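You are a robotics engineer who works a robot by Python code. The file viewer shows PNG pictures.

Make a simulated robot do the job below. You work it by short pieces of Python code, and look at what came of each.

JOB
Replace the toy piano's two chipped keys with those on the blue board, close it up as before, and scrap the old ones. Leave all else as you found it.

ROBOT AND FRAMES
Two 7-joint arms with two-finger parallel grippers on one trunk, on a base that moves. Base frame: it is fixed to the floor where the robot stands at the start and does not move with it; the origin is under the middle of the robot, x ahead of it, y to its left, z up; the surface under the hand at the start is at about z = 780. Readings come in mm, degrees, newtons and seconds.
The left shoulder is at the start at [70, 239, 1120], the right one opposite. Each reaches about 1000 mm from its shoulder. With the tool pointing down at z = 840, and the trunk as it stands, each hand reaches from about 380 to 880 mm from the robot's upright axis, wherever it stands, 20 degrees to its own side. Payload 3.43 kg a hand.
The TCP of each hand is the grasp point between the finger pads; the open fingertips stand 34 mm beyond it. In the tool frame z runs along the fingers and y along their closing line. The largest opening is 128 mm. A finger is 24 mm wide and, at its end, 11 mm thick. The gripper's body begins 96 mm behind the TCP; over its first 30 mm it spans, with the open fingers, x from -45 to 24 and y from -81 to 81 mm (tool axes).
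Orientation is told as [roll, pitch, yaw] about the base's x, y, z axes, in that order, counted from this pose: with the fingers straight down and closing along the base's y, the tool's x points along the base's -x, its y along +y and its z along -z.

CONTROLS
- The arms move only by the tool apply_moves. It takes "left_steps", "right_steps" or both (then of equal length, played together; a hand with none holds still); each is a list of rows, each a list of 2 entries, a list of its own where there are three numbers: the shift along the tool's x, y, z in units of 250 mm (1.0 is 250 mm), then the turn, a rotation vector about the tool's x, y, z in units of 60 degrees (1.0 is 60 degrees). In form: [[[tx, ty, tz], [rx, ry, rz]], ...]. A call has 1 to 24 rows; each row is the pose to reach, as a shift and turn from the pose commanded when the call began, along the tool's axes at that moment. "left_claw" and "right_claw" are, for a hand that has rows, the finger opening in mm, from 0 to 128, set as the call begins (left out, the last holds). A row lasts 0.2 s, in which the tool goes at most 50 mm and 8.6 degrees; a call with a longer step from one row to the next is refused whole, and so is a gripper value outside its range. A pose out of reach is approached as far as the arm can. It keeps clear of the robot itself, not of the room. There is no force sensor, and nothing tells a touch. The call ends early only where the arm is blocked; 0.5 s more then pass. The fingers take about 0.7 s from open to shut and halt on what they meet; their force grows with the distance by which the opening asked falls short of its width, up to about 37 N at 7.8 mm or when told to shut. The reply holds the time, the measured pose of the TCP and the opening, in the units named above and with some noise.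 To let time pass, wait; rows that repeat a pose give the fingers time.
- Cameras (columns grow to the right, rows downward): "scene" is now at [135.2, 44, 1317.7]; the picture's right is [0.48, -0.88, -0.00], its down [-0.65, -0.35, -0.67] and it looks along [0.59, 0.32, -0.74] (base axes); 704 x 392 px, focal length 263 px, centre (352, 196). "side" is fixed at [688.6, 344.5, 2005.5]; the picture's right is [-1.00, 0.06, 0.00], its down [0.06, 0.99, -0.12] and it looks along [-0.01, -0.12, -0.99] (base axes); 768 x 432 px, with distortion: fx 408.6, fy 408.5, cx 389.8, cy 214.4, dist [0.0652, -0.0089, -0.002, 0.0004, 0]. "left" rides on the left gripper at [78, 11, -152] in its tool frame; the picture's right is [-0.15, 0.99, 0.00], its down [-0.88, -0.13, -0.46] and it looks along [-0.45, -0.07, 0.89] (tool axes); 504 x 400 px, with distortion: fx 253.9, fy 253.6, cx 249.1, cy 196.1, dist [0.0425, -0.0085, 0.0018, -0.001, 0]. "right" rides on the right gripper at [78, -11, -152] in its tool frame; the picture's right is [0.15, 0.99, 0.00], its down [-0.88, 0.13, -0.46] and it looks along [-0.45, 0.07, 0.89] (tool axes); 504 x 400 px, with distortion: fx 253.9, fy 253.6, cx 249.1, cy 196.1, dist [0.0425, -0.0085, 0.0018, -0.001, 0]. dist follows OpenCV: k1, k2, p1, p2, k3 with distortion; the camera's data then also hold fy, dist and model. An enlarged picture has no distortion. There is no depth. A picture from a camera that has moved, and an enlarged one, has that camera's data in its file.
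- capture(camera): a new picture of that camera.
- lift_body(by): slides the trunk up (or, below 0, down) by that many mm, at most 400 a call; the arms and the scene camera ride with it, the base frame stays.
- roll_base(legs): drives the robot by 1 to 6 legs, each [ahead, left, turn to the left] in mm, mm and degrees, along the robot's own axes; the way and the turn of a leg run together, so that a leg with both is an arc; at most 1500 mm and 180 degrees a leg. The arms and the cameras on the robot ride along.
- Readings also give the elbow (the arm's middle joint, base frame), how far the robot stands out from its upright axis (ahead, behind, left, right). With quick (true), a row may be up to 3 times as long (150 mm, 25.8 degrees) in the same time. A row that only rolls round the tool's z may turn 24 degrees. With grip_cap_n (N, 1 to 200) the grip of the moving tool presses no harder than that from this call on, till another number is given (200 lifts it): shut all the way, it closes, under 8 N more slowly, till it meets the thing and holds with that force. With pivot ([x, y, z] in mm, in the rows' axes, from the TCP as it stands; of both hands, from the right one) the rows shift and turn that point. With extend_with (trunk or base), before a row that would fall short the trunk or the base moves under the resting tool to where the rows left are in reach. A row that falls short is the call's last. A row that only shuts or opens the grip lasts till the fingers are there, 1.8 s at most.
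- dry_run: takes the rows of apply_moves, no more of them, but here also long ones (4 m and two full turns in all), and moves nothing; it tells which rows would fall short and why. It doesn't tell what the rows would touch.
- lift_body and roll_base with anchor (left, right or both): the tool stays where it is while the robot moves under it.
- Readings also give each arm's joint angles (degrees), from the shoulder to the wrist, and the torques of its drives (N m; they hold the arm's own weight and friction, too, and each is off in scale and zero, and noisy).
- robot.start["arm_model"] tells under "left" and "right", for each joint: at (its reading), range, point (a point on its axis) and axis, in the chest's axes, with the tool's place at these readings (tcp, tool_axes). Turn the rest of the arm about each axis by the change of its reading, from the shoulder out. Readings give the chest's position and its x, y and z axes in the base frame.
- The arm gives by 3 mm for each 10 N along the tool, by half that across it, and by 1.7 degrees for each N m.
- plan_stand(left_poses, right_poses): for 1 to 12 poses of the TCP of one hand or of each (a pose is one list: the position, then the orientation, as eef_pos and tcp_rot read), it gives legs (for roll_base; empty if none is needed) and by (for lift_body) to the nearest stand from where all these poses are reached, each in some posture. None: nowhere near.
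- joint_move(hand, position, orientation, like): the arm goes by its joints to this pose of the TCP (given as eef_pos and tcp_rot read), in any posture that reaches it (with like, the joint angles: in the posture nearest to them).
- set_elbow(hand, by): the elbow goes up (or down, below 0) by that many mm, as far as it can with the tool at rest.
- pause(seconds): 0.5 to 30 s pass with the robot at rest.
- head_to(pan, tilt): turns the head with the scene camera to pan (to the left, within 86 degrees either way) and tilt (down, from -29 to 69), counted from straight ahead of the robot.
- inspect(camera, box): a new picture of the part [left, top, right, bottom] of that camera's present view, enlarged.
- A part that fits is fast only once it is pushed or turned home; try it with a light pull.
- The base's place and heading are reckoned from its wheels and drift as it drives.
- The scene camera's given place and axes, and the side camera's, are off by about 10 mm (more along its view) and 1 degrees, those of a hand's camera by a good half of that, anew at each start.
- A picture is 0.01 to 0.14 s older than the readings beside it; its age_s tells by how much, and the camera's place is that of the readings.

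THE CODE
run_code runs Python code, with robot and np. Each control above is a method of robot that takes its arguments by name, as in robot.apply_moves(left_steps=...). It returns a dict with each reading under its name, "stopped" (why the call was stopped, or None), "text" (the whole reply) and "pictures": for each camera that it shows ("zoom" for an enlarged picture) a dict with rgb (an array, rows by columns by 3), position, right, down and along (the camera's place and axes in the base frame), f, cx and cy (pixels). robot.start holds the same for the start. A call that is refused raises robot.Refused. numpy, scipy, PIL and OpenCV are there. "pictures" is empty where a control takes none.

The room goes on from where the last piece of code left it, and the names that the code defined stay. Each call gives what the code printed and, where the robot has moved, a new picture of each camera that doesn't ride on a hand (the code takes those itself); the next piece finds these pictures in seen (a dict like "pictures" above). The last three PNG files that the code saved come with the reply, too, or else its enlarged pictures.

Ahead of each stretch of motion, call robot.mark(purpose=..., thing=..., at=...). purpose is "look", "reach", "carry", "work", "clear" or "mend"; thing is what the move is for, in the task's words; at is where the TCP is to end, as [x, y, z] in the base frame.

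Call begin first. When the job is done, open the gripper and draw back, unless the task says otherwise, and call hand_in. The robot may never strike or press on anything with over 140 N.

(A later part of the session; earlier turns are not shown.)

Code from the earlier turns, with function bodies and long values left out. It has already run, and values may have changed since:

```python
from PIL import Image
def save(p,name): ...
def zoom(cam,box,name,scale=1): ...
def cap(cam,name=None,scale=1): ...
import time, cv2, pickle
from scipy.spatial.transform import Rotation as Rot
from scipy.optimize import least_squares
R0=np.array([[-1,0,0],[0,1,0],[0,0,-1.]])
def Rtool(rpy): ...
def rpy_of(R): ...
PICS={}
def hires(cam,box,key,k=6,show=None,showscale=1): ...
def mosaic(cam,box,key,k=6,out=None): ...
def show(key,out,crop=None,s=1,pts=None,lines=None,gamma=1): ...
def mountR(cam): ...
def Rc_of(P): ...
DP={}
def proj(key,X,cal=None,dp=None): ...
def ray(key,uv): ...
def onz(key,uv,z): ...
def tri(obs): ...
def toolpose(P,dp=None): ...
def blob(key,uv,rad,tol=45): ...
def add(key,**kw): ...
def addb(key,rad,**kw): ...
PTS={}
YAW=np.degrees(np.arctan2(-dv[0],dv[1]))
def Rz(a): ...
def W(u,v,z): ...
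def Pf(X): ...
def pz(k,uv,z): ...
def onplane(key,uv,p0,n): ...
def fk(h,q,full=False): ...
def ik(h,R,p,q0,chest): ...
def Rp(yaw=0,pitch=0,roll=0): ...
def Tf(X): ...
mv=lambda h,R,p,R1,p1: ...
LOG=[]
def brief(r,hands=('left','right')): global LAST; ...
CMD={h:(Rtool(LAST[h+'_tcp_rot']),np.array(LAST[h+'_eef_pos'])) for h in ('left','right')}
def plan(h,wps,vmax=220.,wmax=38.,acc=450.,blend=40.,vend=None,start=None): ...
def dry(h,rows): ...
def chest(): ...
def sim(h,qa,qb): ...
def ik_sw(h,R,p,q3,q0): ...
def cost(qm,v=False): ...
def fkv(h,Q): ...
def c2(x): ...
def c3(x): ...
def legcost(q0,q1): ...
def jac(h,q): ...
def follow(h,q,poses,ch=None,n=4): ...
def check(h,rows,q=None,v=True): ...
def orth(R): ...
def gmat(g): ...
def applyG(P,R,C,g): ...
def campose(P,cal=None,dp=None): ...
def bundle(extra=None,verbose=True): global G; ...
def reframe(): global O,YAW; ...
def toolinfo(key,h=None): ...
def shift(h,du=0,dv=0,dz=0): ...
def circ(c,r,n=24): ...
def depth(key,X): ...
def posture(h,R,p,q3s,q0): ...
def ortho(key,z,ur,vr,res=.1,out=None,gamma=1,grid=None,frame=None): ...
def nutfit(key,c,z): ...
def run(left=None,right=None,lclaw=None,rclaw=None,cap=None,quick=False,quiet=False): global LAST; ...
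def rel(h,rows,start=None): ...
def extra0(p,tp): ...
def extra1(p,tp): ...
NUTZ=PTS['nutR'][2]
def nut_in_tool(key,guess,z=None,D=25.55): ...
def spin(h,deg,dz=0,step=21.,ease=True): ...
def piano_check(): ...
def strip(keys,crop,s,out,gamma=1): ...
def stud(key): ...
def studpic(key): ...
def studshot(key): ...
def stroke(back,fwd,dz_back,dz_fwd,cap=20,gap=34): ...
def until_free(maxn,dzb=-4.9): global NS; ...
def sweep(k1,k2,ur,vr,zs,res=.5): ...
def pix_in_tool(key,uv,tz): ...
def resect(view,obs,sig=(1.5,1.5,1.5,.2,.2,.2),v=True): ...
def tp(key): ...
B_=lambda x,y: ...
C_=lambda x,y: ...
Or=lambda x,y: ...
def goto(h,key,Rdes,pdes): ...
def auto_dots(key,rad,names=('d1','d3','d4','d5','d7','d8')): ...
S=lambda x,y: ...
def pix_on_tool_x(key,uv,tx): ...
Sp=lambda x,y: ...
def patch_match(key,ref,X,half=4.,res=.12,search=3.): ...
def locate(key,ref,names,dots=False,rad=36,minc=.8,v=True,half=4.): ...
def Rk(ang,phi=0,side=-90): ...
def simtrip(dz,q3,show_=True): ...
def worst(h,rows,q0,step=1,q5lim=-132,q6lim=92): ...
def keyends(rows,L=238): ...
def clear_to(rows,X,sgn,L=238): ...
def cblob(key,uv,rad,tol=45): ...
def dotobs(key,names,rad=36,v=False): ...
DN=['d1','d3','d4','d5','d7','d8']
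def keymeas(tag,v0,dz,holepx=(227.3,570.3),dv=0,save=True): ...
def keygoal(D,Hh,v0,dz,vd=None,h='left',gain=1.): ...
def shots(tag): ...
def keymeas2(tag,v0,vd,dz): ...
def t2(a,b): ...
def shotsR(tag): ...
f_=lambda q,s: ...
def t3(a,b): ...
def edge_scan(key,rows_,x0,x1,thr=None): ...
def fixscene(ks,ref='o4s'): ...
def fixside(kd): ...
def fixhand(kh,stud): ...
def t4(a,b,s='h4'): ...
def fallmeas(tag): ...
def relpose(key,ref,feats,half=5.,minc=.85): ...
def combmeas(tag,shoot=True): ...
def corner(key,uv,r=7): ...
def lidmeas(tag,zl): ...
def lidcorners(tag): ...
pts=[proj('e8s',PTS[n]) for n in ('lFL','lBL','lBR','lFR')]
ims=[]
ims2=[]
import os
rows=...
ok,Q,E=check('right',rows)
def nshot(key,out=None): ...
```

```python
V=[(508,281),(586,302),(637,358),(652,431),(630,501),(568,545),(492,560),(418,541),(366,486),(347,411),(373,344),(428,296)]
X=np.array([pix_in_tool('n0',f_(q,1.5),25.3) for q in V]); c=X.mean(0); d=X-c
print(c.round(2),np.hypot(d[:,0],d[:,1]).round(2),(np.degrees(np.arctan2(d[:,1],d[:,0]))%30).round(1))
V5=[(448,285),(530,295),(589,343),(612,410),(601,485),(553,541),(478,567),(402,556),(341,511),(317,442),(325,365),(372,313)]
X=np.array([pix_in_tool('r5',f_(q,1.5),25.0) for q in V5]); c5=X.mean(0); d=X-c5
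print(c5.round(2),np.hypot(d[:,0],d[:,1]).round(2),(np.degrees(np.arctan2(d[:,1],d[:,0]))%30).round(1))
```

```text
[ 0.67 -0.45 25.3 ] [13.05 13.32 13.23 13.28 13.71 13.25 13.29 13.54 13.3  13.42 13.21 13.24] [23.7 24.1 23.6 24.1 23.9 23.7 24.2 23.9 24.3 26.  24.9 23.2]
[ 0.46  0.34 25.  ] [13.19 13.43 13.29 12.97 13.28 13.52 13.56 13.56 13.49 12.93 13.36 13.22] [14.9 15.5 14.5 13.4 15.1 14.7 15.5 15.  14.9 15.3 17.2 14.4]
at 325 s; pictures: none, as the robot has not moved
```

```python
R_,p_=CMD['right']; pg=p_+R_@np.array([0.55,-0.3,0])
r=run(right=[(Rp(10.5),(p_+pg)/2),(Rp(6),pg)],quiet=True)
r=run(right=[CMD['right']]*2,rclaw=0,cap=200)
nshot('n1'); assert 23<r['right_finger_gap']<27
robot.mark(purpose='carry',thing='first brass nut onto the right stud',at=W(0,-112.5,921).round().tolist())
r=run(right=plan('right',[(Rp(12),W(62,-183,935))],vmax=75,acc=160))
nshot('n2'); Image.fromarray(np.hstack([PICS['n1']['rgb'],PICS['n2']['rgb']])).save('a.png')
```

```text
t 326.7 stopped None base [66.0, -36.5, 20.5] chest [74.3, -35.3, 1394.5] out [820.0, 299.0, 552.0, 423.0]
  right uvz [  76.  -191.3  819.1] rpy [-0.1  0.1  6. ] gap 24.6 q [  68.   18. -107.   57.  -96.   59. -149.] elbow(bench) [-133. -355. 1233.]
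   read-cmd [ 1.  -0.4 -0.7] [-0.11  0.09  0.04] tq [29.02, 0.33, 6.98, 0.27, 0.16, 0.06, 0.08]
t 329.4 stopped None base [66.0, -36.5, 20.5] chest [73.7, -32.6, 1396.8] out [820.0, 299.0, 551.0, 471.0]
  right uvz [  60.9 -182.4  933.7] rpy [-0.1 -0.1 11.9] gap 0.0 q [  79.   24. -108.   77.  -96.   66. -145.] elbow(bench) [-124. -404. 1312.]
   read-cmd [-1.1  0.6 -1.3] [-0.08 -0.12 -0.06] tq [29.67, 0.98, 8.74, 0.37, 0.11, 0.07, 0.04]
at 329 s; pictures: scene, side, a.png
```

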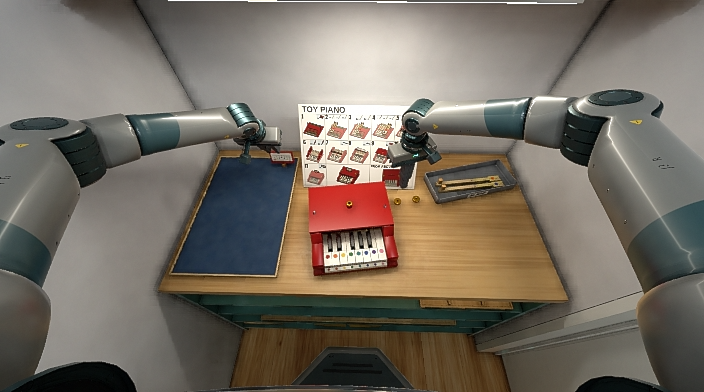

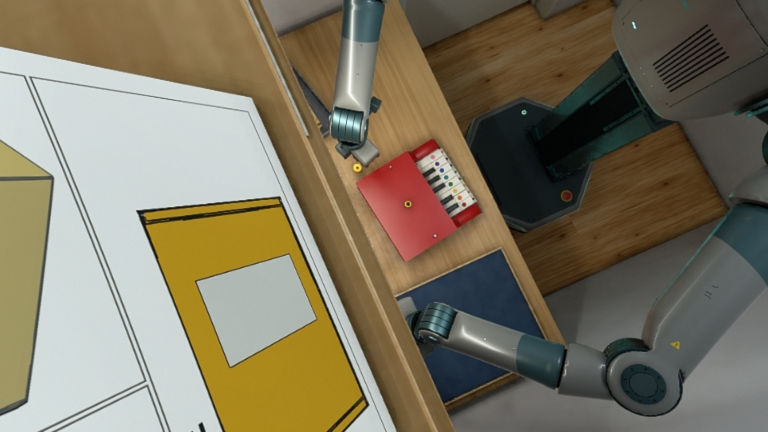

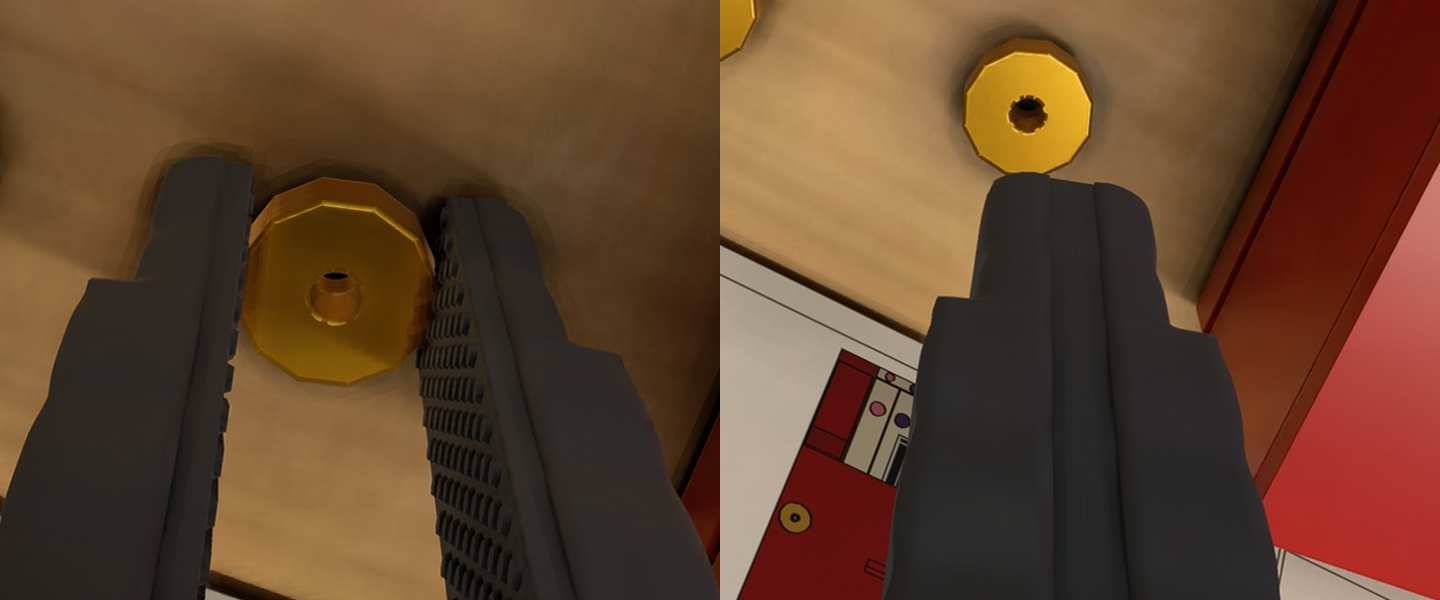

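```python
P=mosaic('side',[335,140,385,190],'n2d',k=6); fixside('n2d'); mosaic('scene',[380,180,430,220],'n2s',k=6)
print('hand',Pf(onz('n2',(308,115),796.2)).round(1))
a=ortho('n2',796.2,(50,95),(-200,-155),res=.08,grid=5); b=ortho('n2d',796.2,(50,95),(-200,-155),res=.08,grid=5)
Image.fromarray(np.hstack([a,b])).save('a.png'); show('n2s','b.png',s=3)
```

```text
hand [  72.  -182.1  796.2]
at 329 s; pictures: a.png, b.png
```

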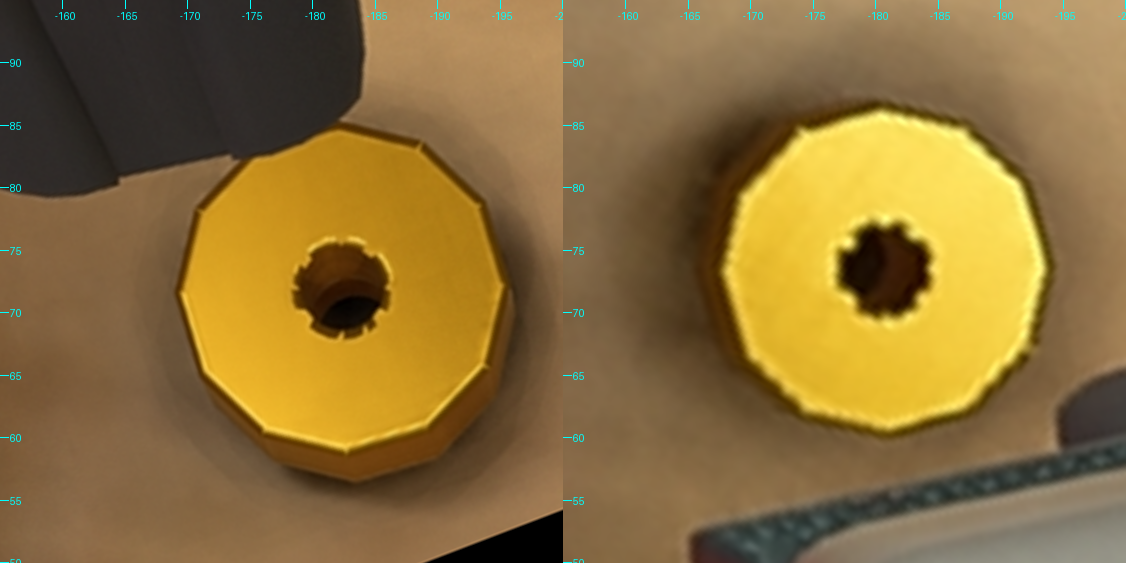

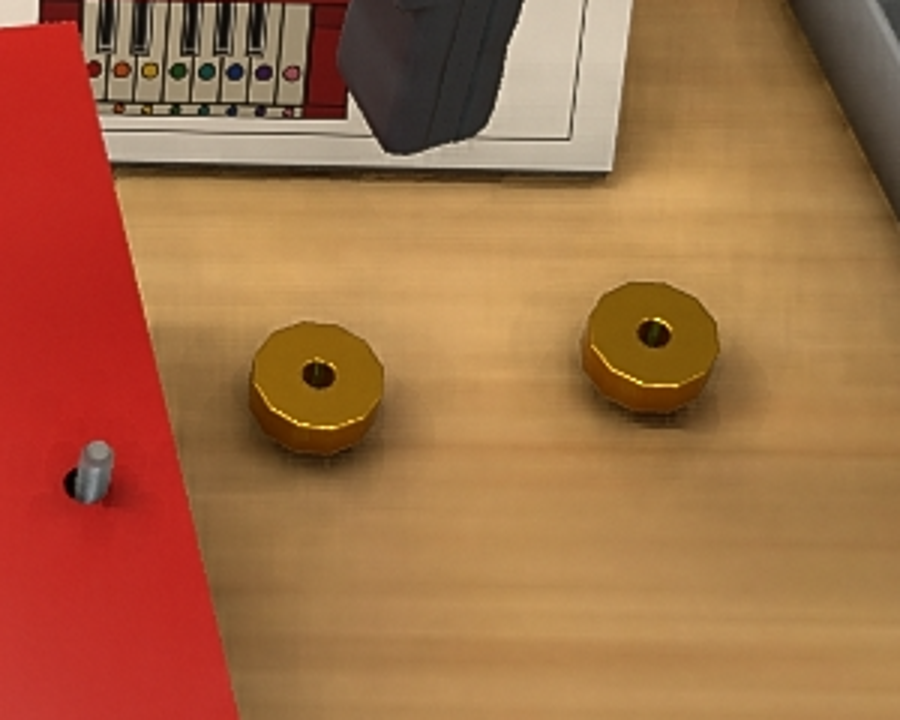

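```python
robot.mark(purpose='mend',thing='first brass nut that slipped back onto the bench',at=W(73.4,-180.8,821).round().tolist())
rows=plan('right',[(Rp(16.5),W(72.4,-182.2,880),15,130),(Rp(16.5),W(72.4,-182.2,848),5,130),(Rp(16.5),W(72.4,-182.2,819.6),0,50)])
ok,Q,E=check('right',rows); assert ok
r=run(right=rows,rclaw=34)
nshot('n3','a.png'); tp('n3')
```

```text
right 8 rows; end q [  68.   17. -108.   56.  -95.   59. -160.] margins [92. 40. 39. 54. 69. 49. 12.] elbow b -398.0 -348.0 zmin 1233.0 end elbow [-130. -348. 1233.]
t 331.5 stopped None base [66.0, -36.5, 20.5] chest [73.7, -32.3, 1396.8] out [821.0, 299.0, 551.0, 420.0]
  right uvz [  71.1 -180.5  818.3] rpy [-0.1 -0.2 16.4] gap 34.1 q [  69.   17. -108.   58.  -96.   59. -158.] elbow(bench) [-134. -354. 1235.]
   read-cmd [-1.3  1.7 -1.3] [-0.04 -0.22 -0.06] tq [29.32, 0.57, 6.72, 0.52, -0.04, -0.05, 0.13]
tool [  72.96 -179.19  821.1 ] [-0.15 -0.09 16.27] cmd [  72.4 -182.2  819.6]
at 332 s; pictures: scene, side, a.png
```

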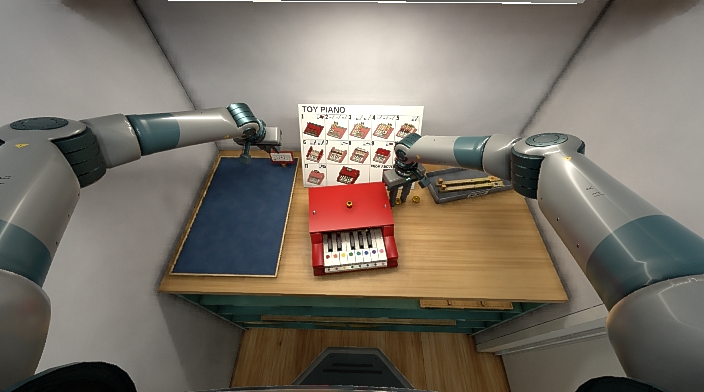

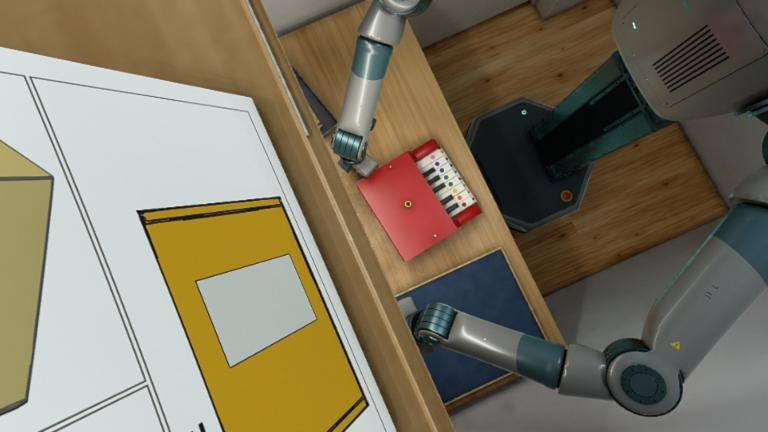

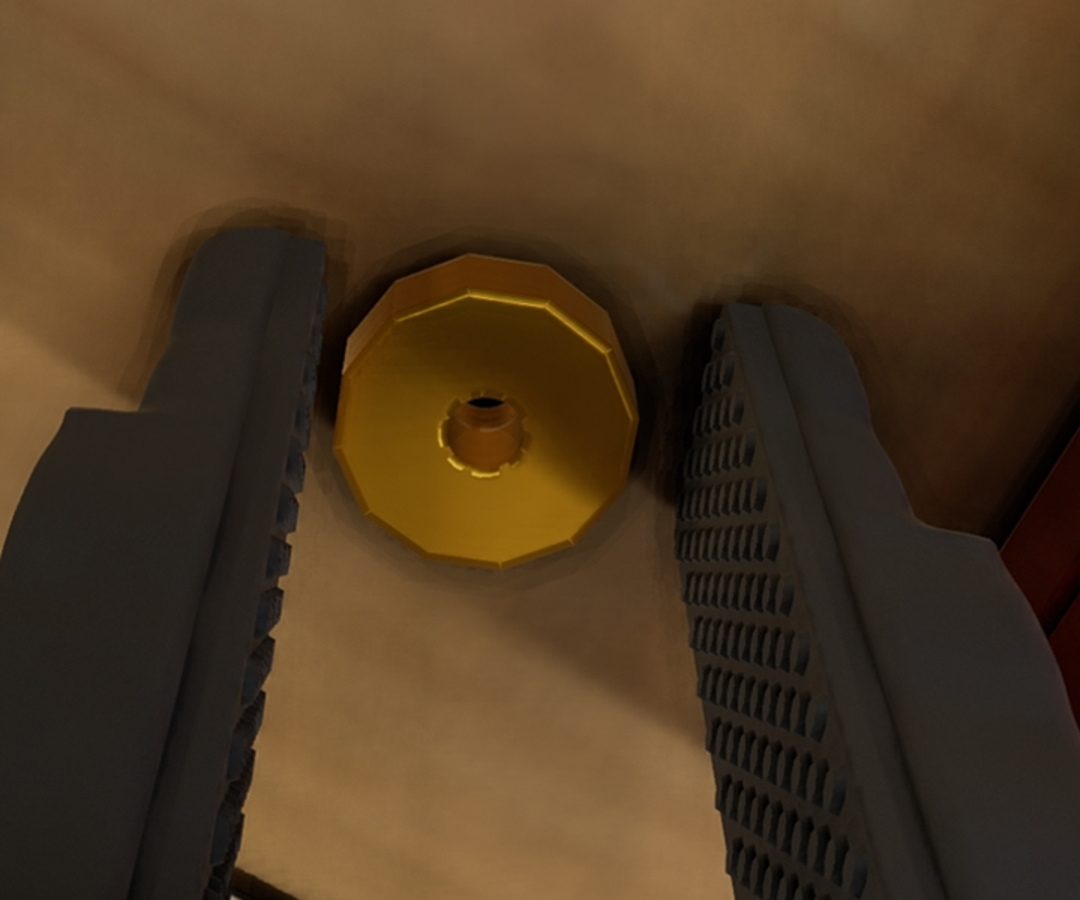

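```python
r=run(right=[CMD['right']]*2,rclaw=0,cap=200)
nshot('n4'); assert 23<r['right_finger_gap']<27
robot.mark(purpose='carry',thing='first brass nut onto the right stud',at=W(0,-112.5,921).round().tolist())
r=run(right=plan('right',[(CMD['right'][0],W(72.4,-182.2,942))],vmax=90,acc=200))
nshot('n5'); Image.fromarray(np.hstack([PICS['n4']['rgb'],PICS['n5']['rgb']])).save('a.png')
mosaic('right',[20,0,490,290],'n5w',k=3,out='b.png')
```

```text
t 332.4 stopped None base [66.0, -36.5, 20.5] chest [73.7, -32.5, 1396.8] out [821.0, 299.0, 551.0, 420.0]
  right uvz [  70.8 -180.4  818.6] rpy [-0.1 -0.1 16.4] gap 24.7 q [  69.   17. -108.   58.  -96.   59. -158.] elbow(bench) [-134. -354. 1235.]
   read-cmd [-1.6  1.8 -1. ] [-0.07 -0.12 -0.06] tq [29.63, 0.31, 6.8, 0.44, 0.05, 0.09, 0.08]
t 334.7 stopped None base [66.0, -36.5, 20.5] chest [73.8, -32.6, 1396.8] out [821.0, 299.0, 551.0, 465.0]
  right uvz [  71.2 -181.3  942. ] rpy [-0.1  0.1 16.4] gap 24.7 q [  79.   24. -106.   74.  -95.   68. -151.] elbow(bench) [-122. -402. 1311.]
   read-cmd [-1.2  0.9  0. ] [-0.12  0.07 -0.06] tq [30.41, 1.04, 8.84, 0.79, 0.11, 0.05, 0.07]
at 335 s; pictures: scene, side, a.png, b.png
```

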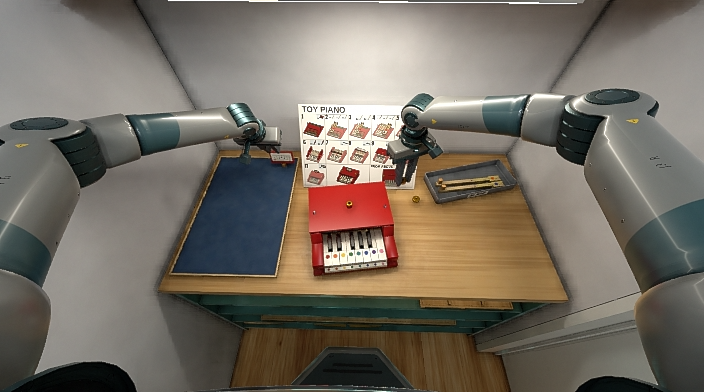

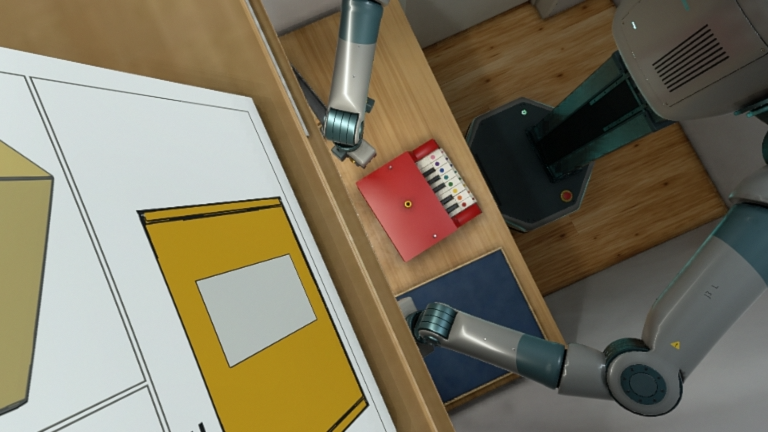

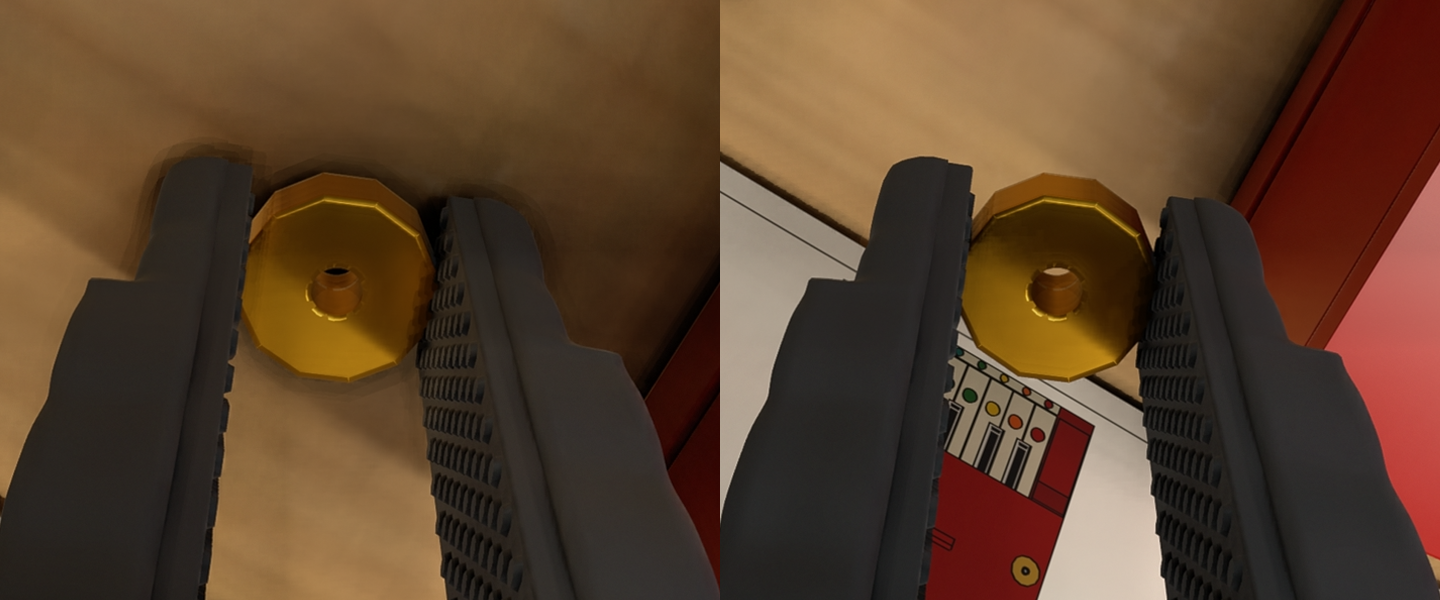

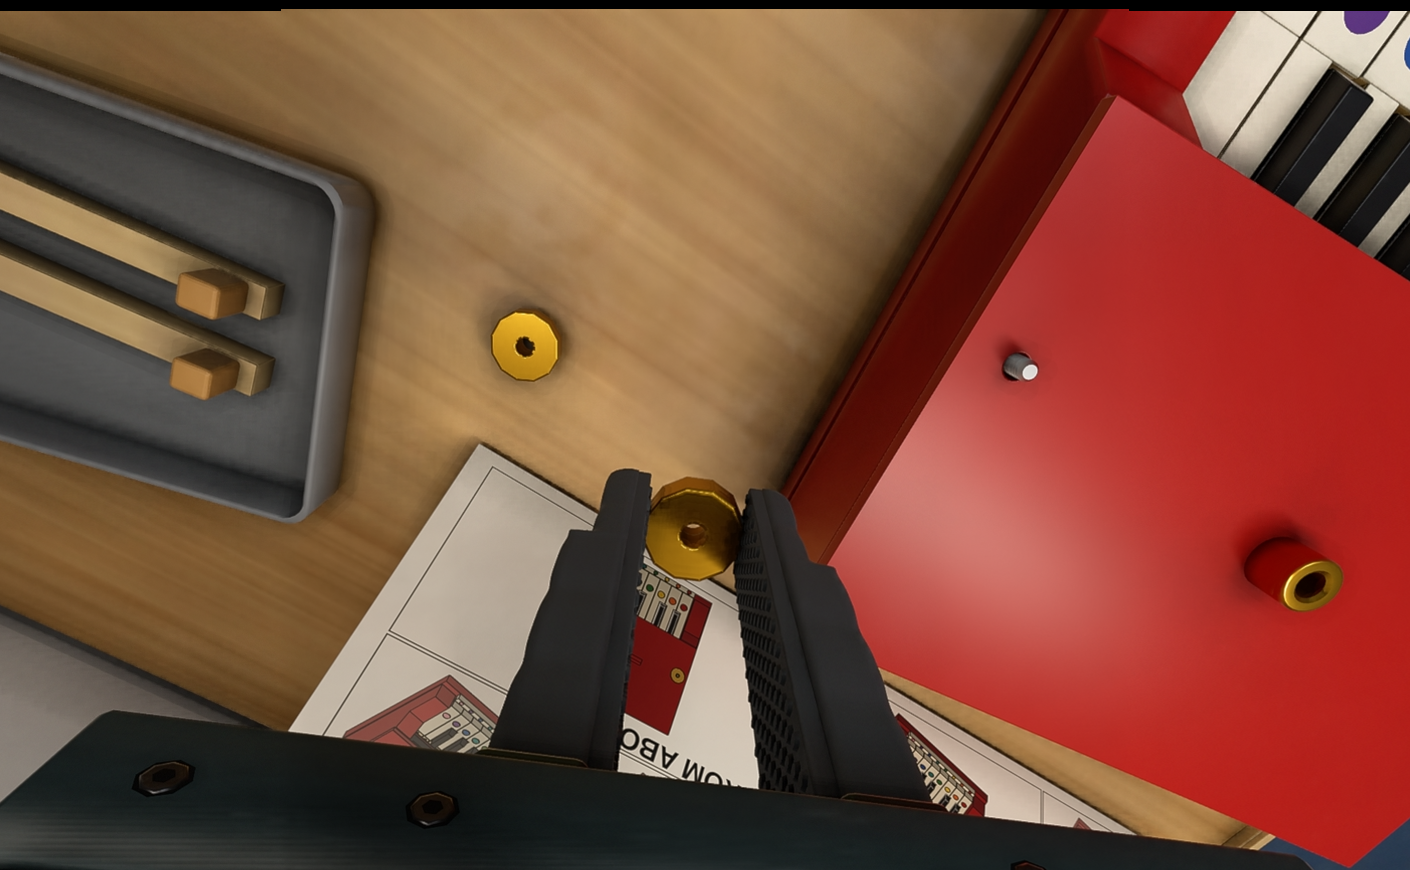

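```python
mosaic('scene',[300,170,405,282],'k0s',k=6); fixscene('k0s')
P=mosaic('side',[345,135,490,270],'k0d',k=6); fixside('k0d')
def cornerR(key,uv,r=6):
    a=PICS[key]['rgb'].astype(np.float32); g=cv2.GaussianBlur(a[...,0]-a[...,1],(0,0),.8); c=np.array([[uv]],np.float32)
    return cv2.cornerSubPix(g,c,(r,r),(-1,-1),(3,40,.01))[0,0].astype(float)
ims=[]
for k in ('k0s','k0d','n5w'):
    row=[]
    for X in [W(15.8,.8,895.5),PTS['studR'],PTS['studL'],W(-64,-128.7,877.3),W(104.9,130.6,877.3),W(104.7,-128.6,877.3),W(-64,130.6,877.3)]:
        q=proj(k,X); x,y=int(q[0]),int(q[1]); show(k,'a.png',crop=(x-35,y-35,x+35,y+35),s=3,pts=[q]); row.append(np.asarray(Image.open('a.png').convert('RGB')))
    ims.append(np.hstack(row))
Image.fromarray(np.vstack(ims)).save('a.png')
for k,r_ in (('k0s',12),('k0d',12)):
    for n in ('studR','studL'):
        c=cblob(k,proj(k,PTS[n]),r_,tol=45); print(k,n,c,Pf(onz(k,c[0],888.9)).round(2))
print('nut in tool',pix_in_tool('n5',(336.5,290),25.0).round(2))
```

```text
scene 7 0.17
k0s studR (array([512.33374214, 210.09867573]), 5.6, 7.7, np.float64(0.142)) [  -0.1  -112.47  888.9 ]
k0s studL (array([ 84.93962097, 250.46978569]), 5.8, 7.2, np.float64(0.11)) [  0.2  112.42 888.9 ]
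k0d studR (array([272.15091515, 190.68244457]), 8.0, 8.3, np.float64(0.048)) [   0.11 -112.62  888.9 ]
k0d studL (array([538.79823875, 604.10483074]), 8.1, 8.2, np.float64(0.046)) [ -0.02 112.26 888.9 ]
nut in tool [-0.25  0.1  25.  ]
at 335 s; pictures: a.png
```

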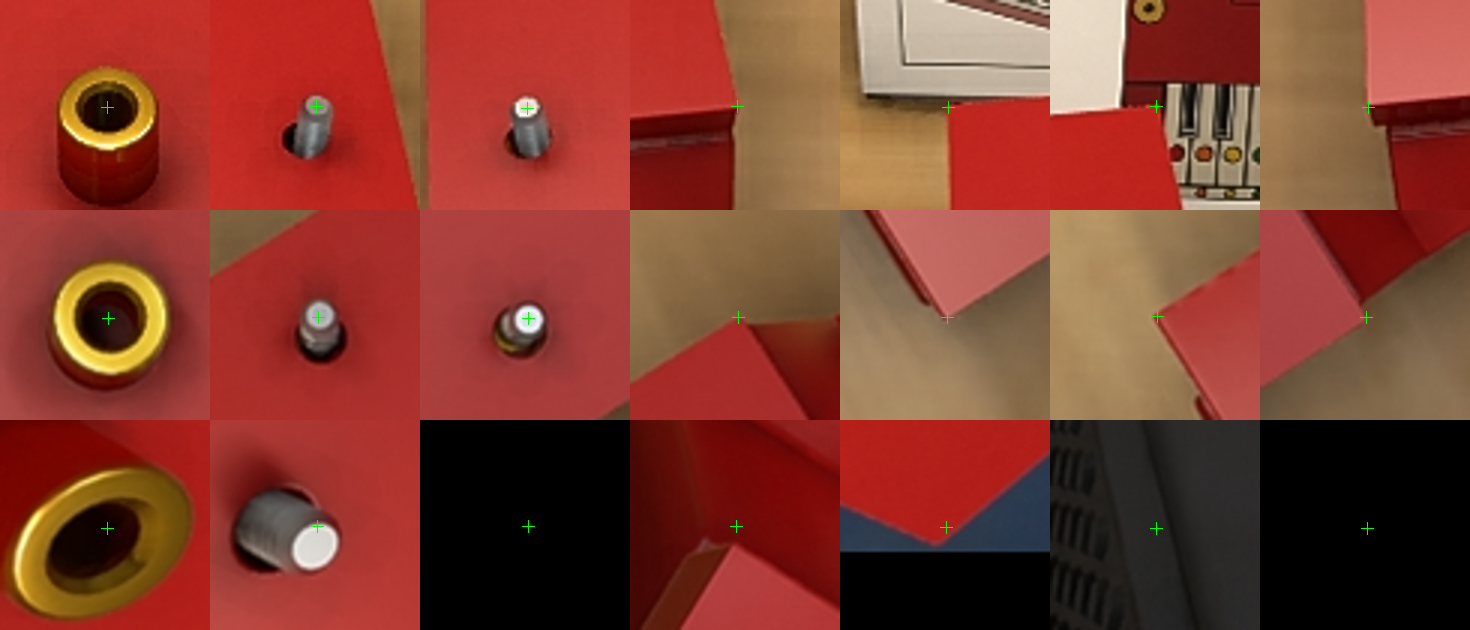

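```python
LM={'boss':W(15.65,.8,895.5),'sR':W(.05,-112.55,888.9),'sL':W(.05,112.3,888.9),'FR':W(-64,-128.7,877.3),'BL':W(104.9,130.6,877.3),'BR':W(104.7,-128.6,877.3),'FL':W(-64,130.6,877.3),'N2':W(75.45,-250.45,795.9)}
DP['n5w']=np.zeros(6)
obs=[('n5w',LM['sR'],cblob('n5w',(1030,372),16,tol=60)[0]),('n5w',LM['FR'],cornerR('n5w',(1115,96),4)),('n5w',LM['BL'],cornerR('n5w',(1350,866),3)),('n5w',LM['boss'],np.array([1311,584.])),('n5w',LM['N2'],np.array([525,346.]))]
print([o[2].round(1) for o in obs]); resect('n5w',obs); Rt,pt=tp('n5w')
rows=plan('right',[(Rp(27),W(0.6,-114.4,950),12),(Rp(27),W(0.6,-114.4,930),0,25)],vmax=110,acc=220)
ok,Q,E=check('right',rows); assert ok
r=run(right=rows)
mosaic('right',[20,0,490,290],'n6w',k=3,out='a.png'); mosaic('scene',[300,170,405,282],'n6s',k=6); fixscene('n6s'); show('n6s','b.png',crop=(430,110,610,290),s=5)
```

```text
[array([1029.5,  371.7]), array([1115.7,   96.3]), array([1349.3,  867.1]), array([1311.,  584.]), array([525., 346.])]
resect n5w [ 0.52 -0.99  0.01  0.1   0.07 -0.13] res [[-0.2, -1.0], [-0.2, -0.2], [-0.3, -0.6], [0.5, 2.2], [0.4, 0.6]]
tool [  72.5  -180.2   942.86] [-0.08 -0.03 16.47] cmd [  72.4 -182.2  942. ]
right 11 rows; end q [  78.   22. -109.   88. -101.   67. -145.] margins [90. 45. 38. 55. 63. 47. 20.] elbow b -399.0 -391.0 zmin 1305.0 end elbow [-119. -391. 1305.]
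t 337.4 stopped None base [66.0, -36.5, 20.5] chest [73.6, -32.5, 1396.9] out [821.0, 299.0, 551.0, 455.0]
  right uvz [  -0.2 -113.6  931. ] rpy [ 0.1  0.2 27.3] gap 24.7 q [  79.   22. -109.   89. -101.   66. -144.] elbow(bench) [-122. -389. 1309.]
   read-cmd [-0.8  0.8  1. ] [-0.    0.22  0.34] tq [28.05, 0.53, 8.71, 0.95, -0.03, -0.12, 0.09]
scene 7 0.32
at 337 s; pictures: scene, side, a.png, b.png
```

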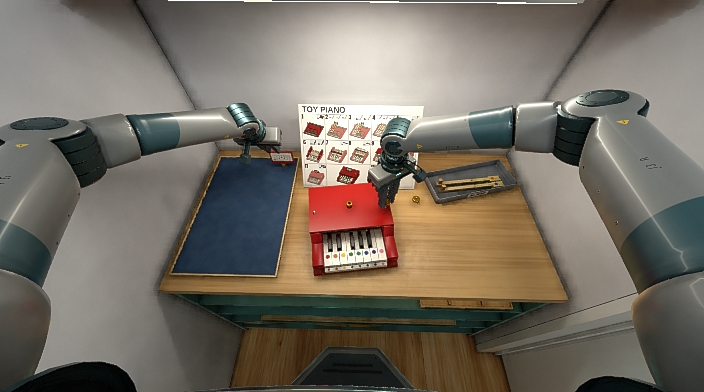

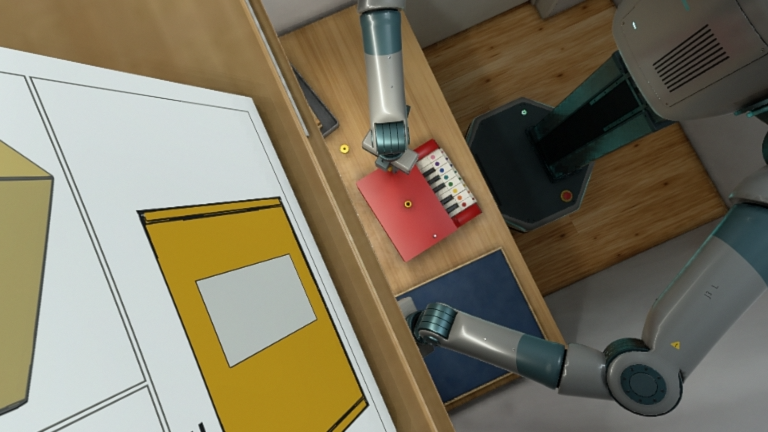

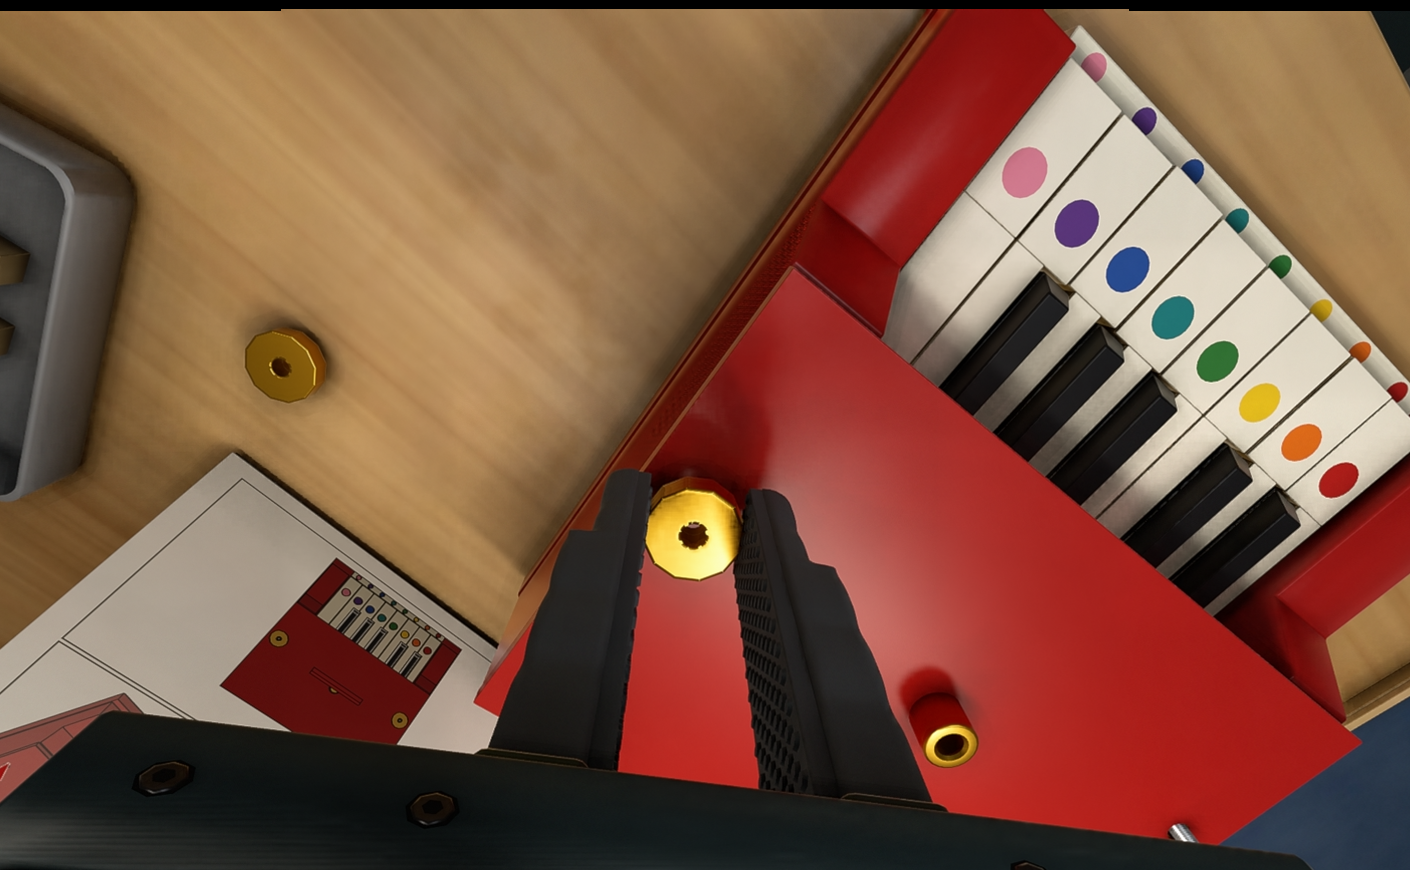

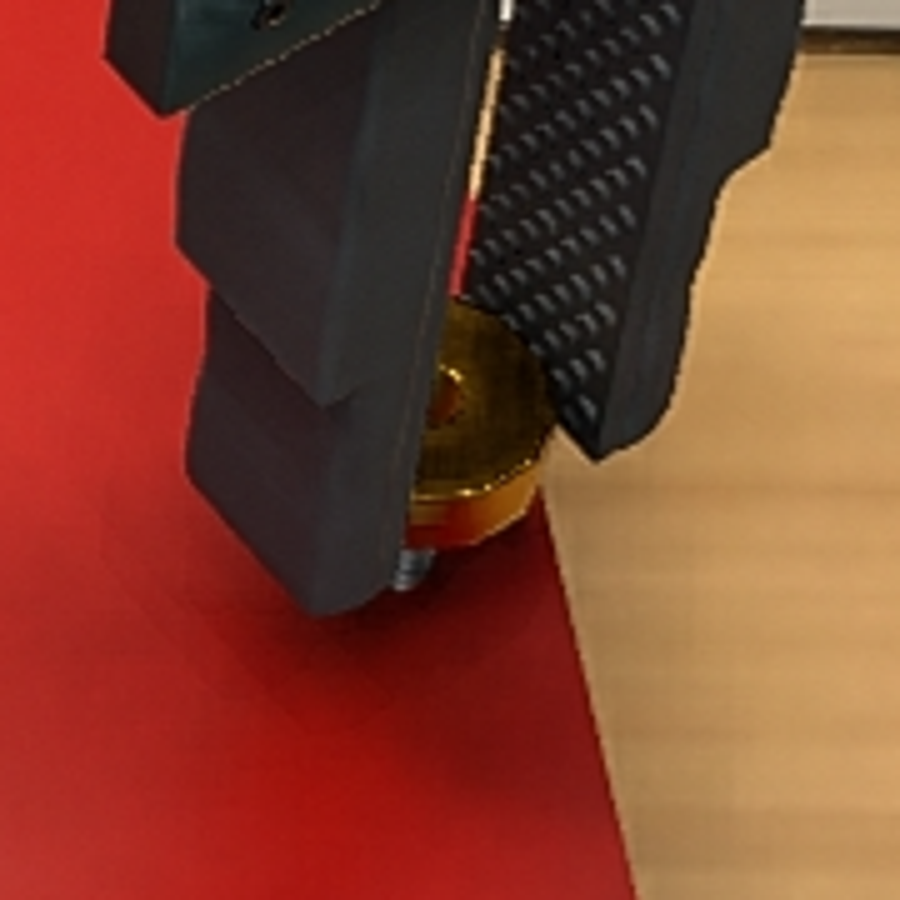

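```python
def bossobs(key):
    X=LM['boss']; x=Pf(X); a=ortho(key,x[2],(x[0]-14,x[0]+14),(x[1]-14,x[1]+14),.1).astype(float)
    m=((a[...,1]>0.62*a[...,0])&(a[...,1]>1.35*a[...,2])&(a[...,0]>70)).astype(np.uint8); m=cv2.morphologyEx(m,cv2.MORPH_CLOSE,np.ones((7,7)))
    cs=cv2.findContours(m,cv2.RETR_EXTERNAL,cv2.CHAIN_APPROX_NONE)[0]
    if not cs: return None
    ct=max(cs,key=len)[:,0].astype(float); f=lambda c:np.hypot(ct[:,0]-c[0],ct[:,1]-c[1])-c[2]
    s=least_squares(f,[140,140,88],loss='cauchy',f_scale=1.5)
    if not 80<s.x[2]<96 or np.median(np.abs(s.fun))>2: return None
    return proj(key,W(x[0]+14-s.x[1]*.1,x[1]+14-s.x[0]*.1,x[2]))
def locR(key,corners=(),studs=(),boss=True):
    DP[key]=np.zeros(6); obs=dotobs(key,DN,rad=45)
    if len(obs)>=3: resect(key,obs,v=False)
    if boss:
        q=bossobs(key)
        if q is not None: obs.append((key,LM['boss'],q)); resect(key,obs,v=False)
        else: print('no boss')
    for n in corners: obs.append((key,LM[n],cornerR(key,cornerR(key,proj(key,LM[n]),7),4)))
    for n in studs: obs.append((key,LM[n],cblob(key,proj(key,LM[n]),16,tol=60)[0]))
    resect(key,obs); return tp(key)
Rt,pt=locR('n6w',corners=('FR','FL','BR'))
NB=np.array([-0.25,0.1,39.]); print('nut bottom',Pf(pt+Rt@NB).round(2))
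show('n6s','a.png',crop=(470,160,560,250),s=8,lines=[proj('n6s',circ(pt+Rt@[-.25,.1,25],13.2)),proj('n6s',circ(pt+Rt@[-.25,.1,25],3.4))])
```

```text
resect n6w [ 0.01  0.2   0.21  0.03  0.05 -0.08] res [[0.2, -0.0], [0.3, 0.3], [0.0, 0.1], [0.0, 0.1], [-0.0, 0.1], [0.0, -0.0], [0.1, 0.8], [-0.5, -0.2], [-0.3, -0.9], [0.3, -0.2]]
tool [   1.61 -112.63  930.97] [ 0.18 -0.03 27.3 ] cmd [   0.6 -114.4  930. ]
nut bottom [   1.75 -112.31  891.97]
at 337 s; pictures: a.png
```

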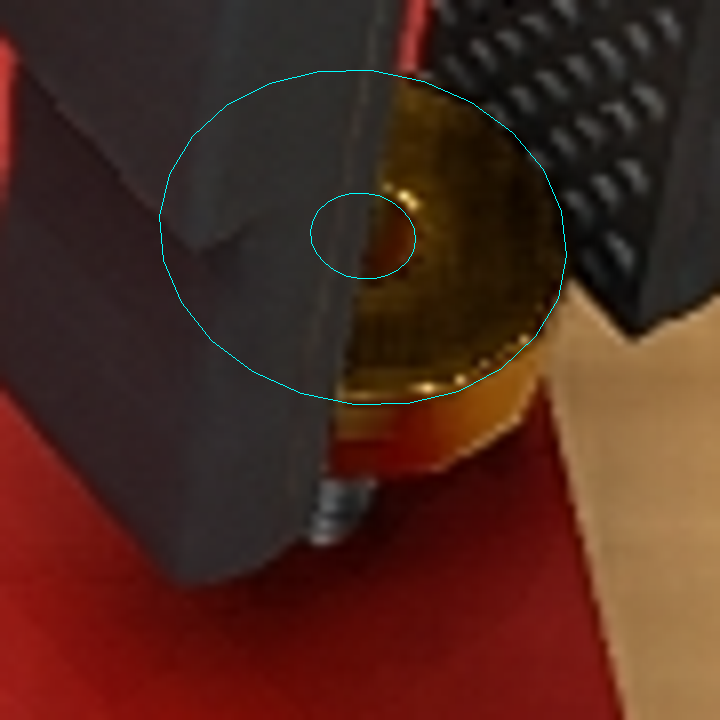

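```python
rows=[(Rp(27+11*f),shift('right',-1.6*f,-0.25*f,-1.8*f)) for f in (.3,.65,1)]
r=run(right=rows)
mosaic('right',[20,0,490,290],'n7w',k=3); Rt,pt=locR('n7w',corners=('FR','FL')); print('nut bottom',Pf(pt+Rt@NB).round(2))
show('n7w','a.png',crop=(560,420,860,640),s=3)
```

```text
t 338.5 stopped None base [66.0, -36.5, 20.5] chest [73.6, -32.4, 1396.9] out [821.0, 299.0, 551.0, 455.0]
  right uvz [  -1.  -114.3  927.5] rpy [-0.2  0.  38. ] gap 24.7 q [  79.   22. -110.   90. -101.   66. -154.] elbow(bench) [-122. -389. 1309.]
   read-cmd [ 0.   0.4 -0.7] [-0.16 -0.12  0.04] tq [28.81, 0.78, 8.79, 1.53, -0.06, -0.1, 0.05]
no boss
resect n7w [-0.49  0.74 -0.32  0.03  0.06  0.1 ] res [[0.0, 0.2], [0.2, 0.3], [0.1, 0.2], [0.2, 0.2], [0.1, 0.1], [0.3, -0.1], [-0.9, -0.2], [-0.2, -0.8]]
tool [  -0.71 -112.32  928.29] [ 0.11 -0.1  38.06] cmd [  -1.   -114.65  928.2 ]
nut bottom [  -0.57 -111.98  889.29]
at 338 s; pictures: scene, side, a.png
```

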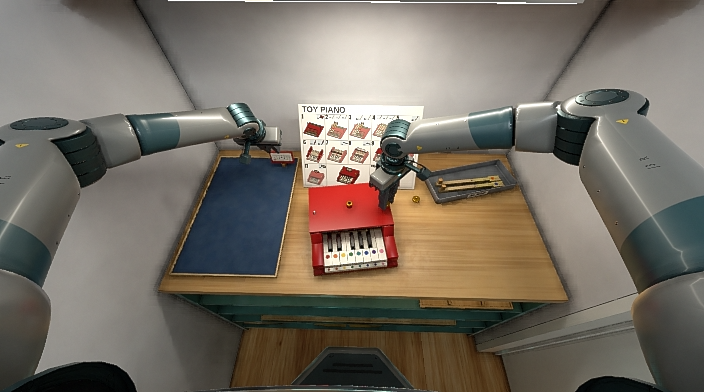

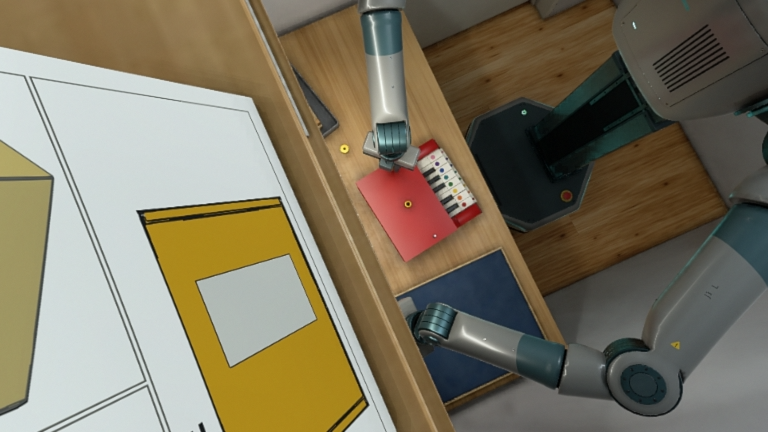

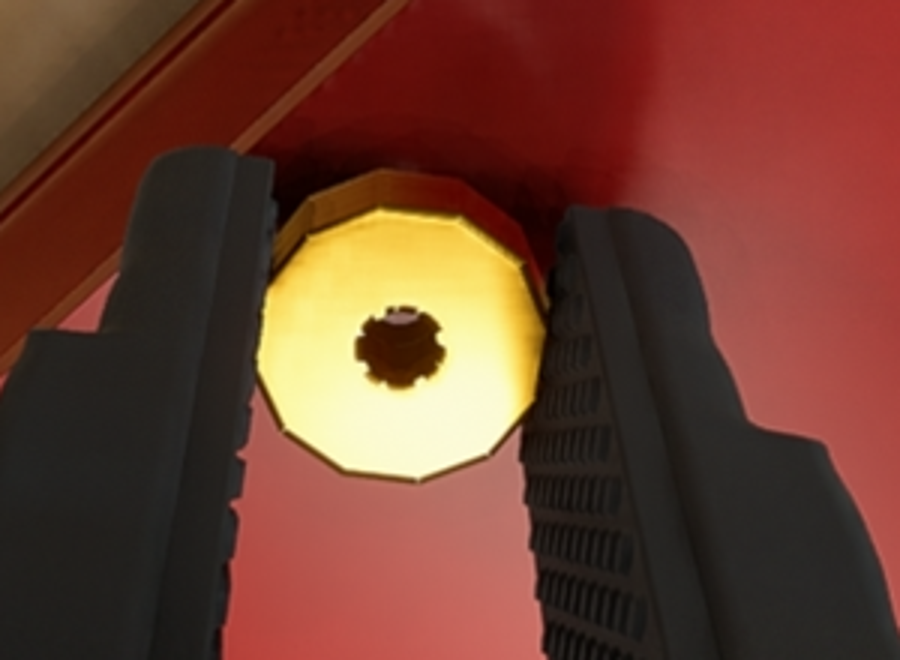

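```python
Rq=CMD['right'][0]
rows=[(Rq,shift('right',0.4*f,-0.45*f,-z)) for f,z in [(.5,.4),(1,1.2),(1,3),(1,5.2),(1,7.2),(1,8.6)]]
r=run(right=rows)
mosaic('right',[20,0,490,290],'n8w',k=3); Rt,pt=locR('n8w',corners=('FR','FL'),boss=False); print('nut bottom',Pf(pt+Rt@NB).round(2))
def hs(key): 
    mosaic('right',[231,159,271,199],key,k=6); return np.asarray(Image.fromarray(PICS[key]['rgb']).crop((70,70,170,170)).resize((500,500),Image.BICUBIC))
a=hs('n8z')
def ref_(k):
    P=PICS[k]; x0=int(round(P['cx']-(PICS['n8z']['cx']-70))); y0=int(round(P['cy']-(PICS['n8z']['cy']-70))); return np.asarray(Image.fromarray(P['rgb']).crop((x0,y0,x0+100,y0+100)).resize((500,500),Image.BICUBIC))
Image.fromarray(np.hstack([a,ref_('r5')])).save('a.png')
```

```text
t 340.0 stopped None base [66.0, -36.5, 20.5] chest [73.6, -32.6, 1396.8] out [821.0, 299.0, 551.0, 452.0]
  right uvz [  -1.2 -113.1  920.2] rpy [-0.1  0.  38.1] gap 24.2 q [  78.   22. -110.   88. -101.   65. -155.] elbow(bench) [-119. -387. 1303.]
   read-cmd [-0.6  2.   0.6] [-0.08 -0.06  0.14] tq [29.29, 0.28, 9.95, 0.82, 0.09, -0.21, 0.07]
resect n8w [-0.11 -0.26 -0.68 -0.14 -0.06 -0.1 ] res [[-1.0, -0.7], [-0.5, -0.3], [-0.4, -0.3], [-0.1, -0.1], [0.3, 0.2], [0.7, 0.3], [-0.1, -0.1], [1.5, 2.0]]
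tool [   0.42 -112.77  922.01] [-0.01 -0.24 38.2 ] cmd [  -0.6 -115.1  919.6]
nut bottom [   0.69 -112.45  883.01]
at 340 s; pictures: scene, side, a.png
```

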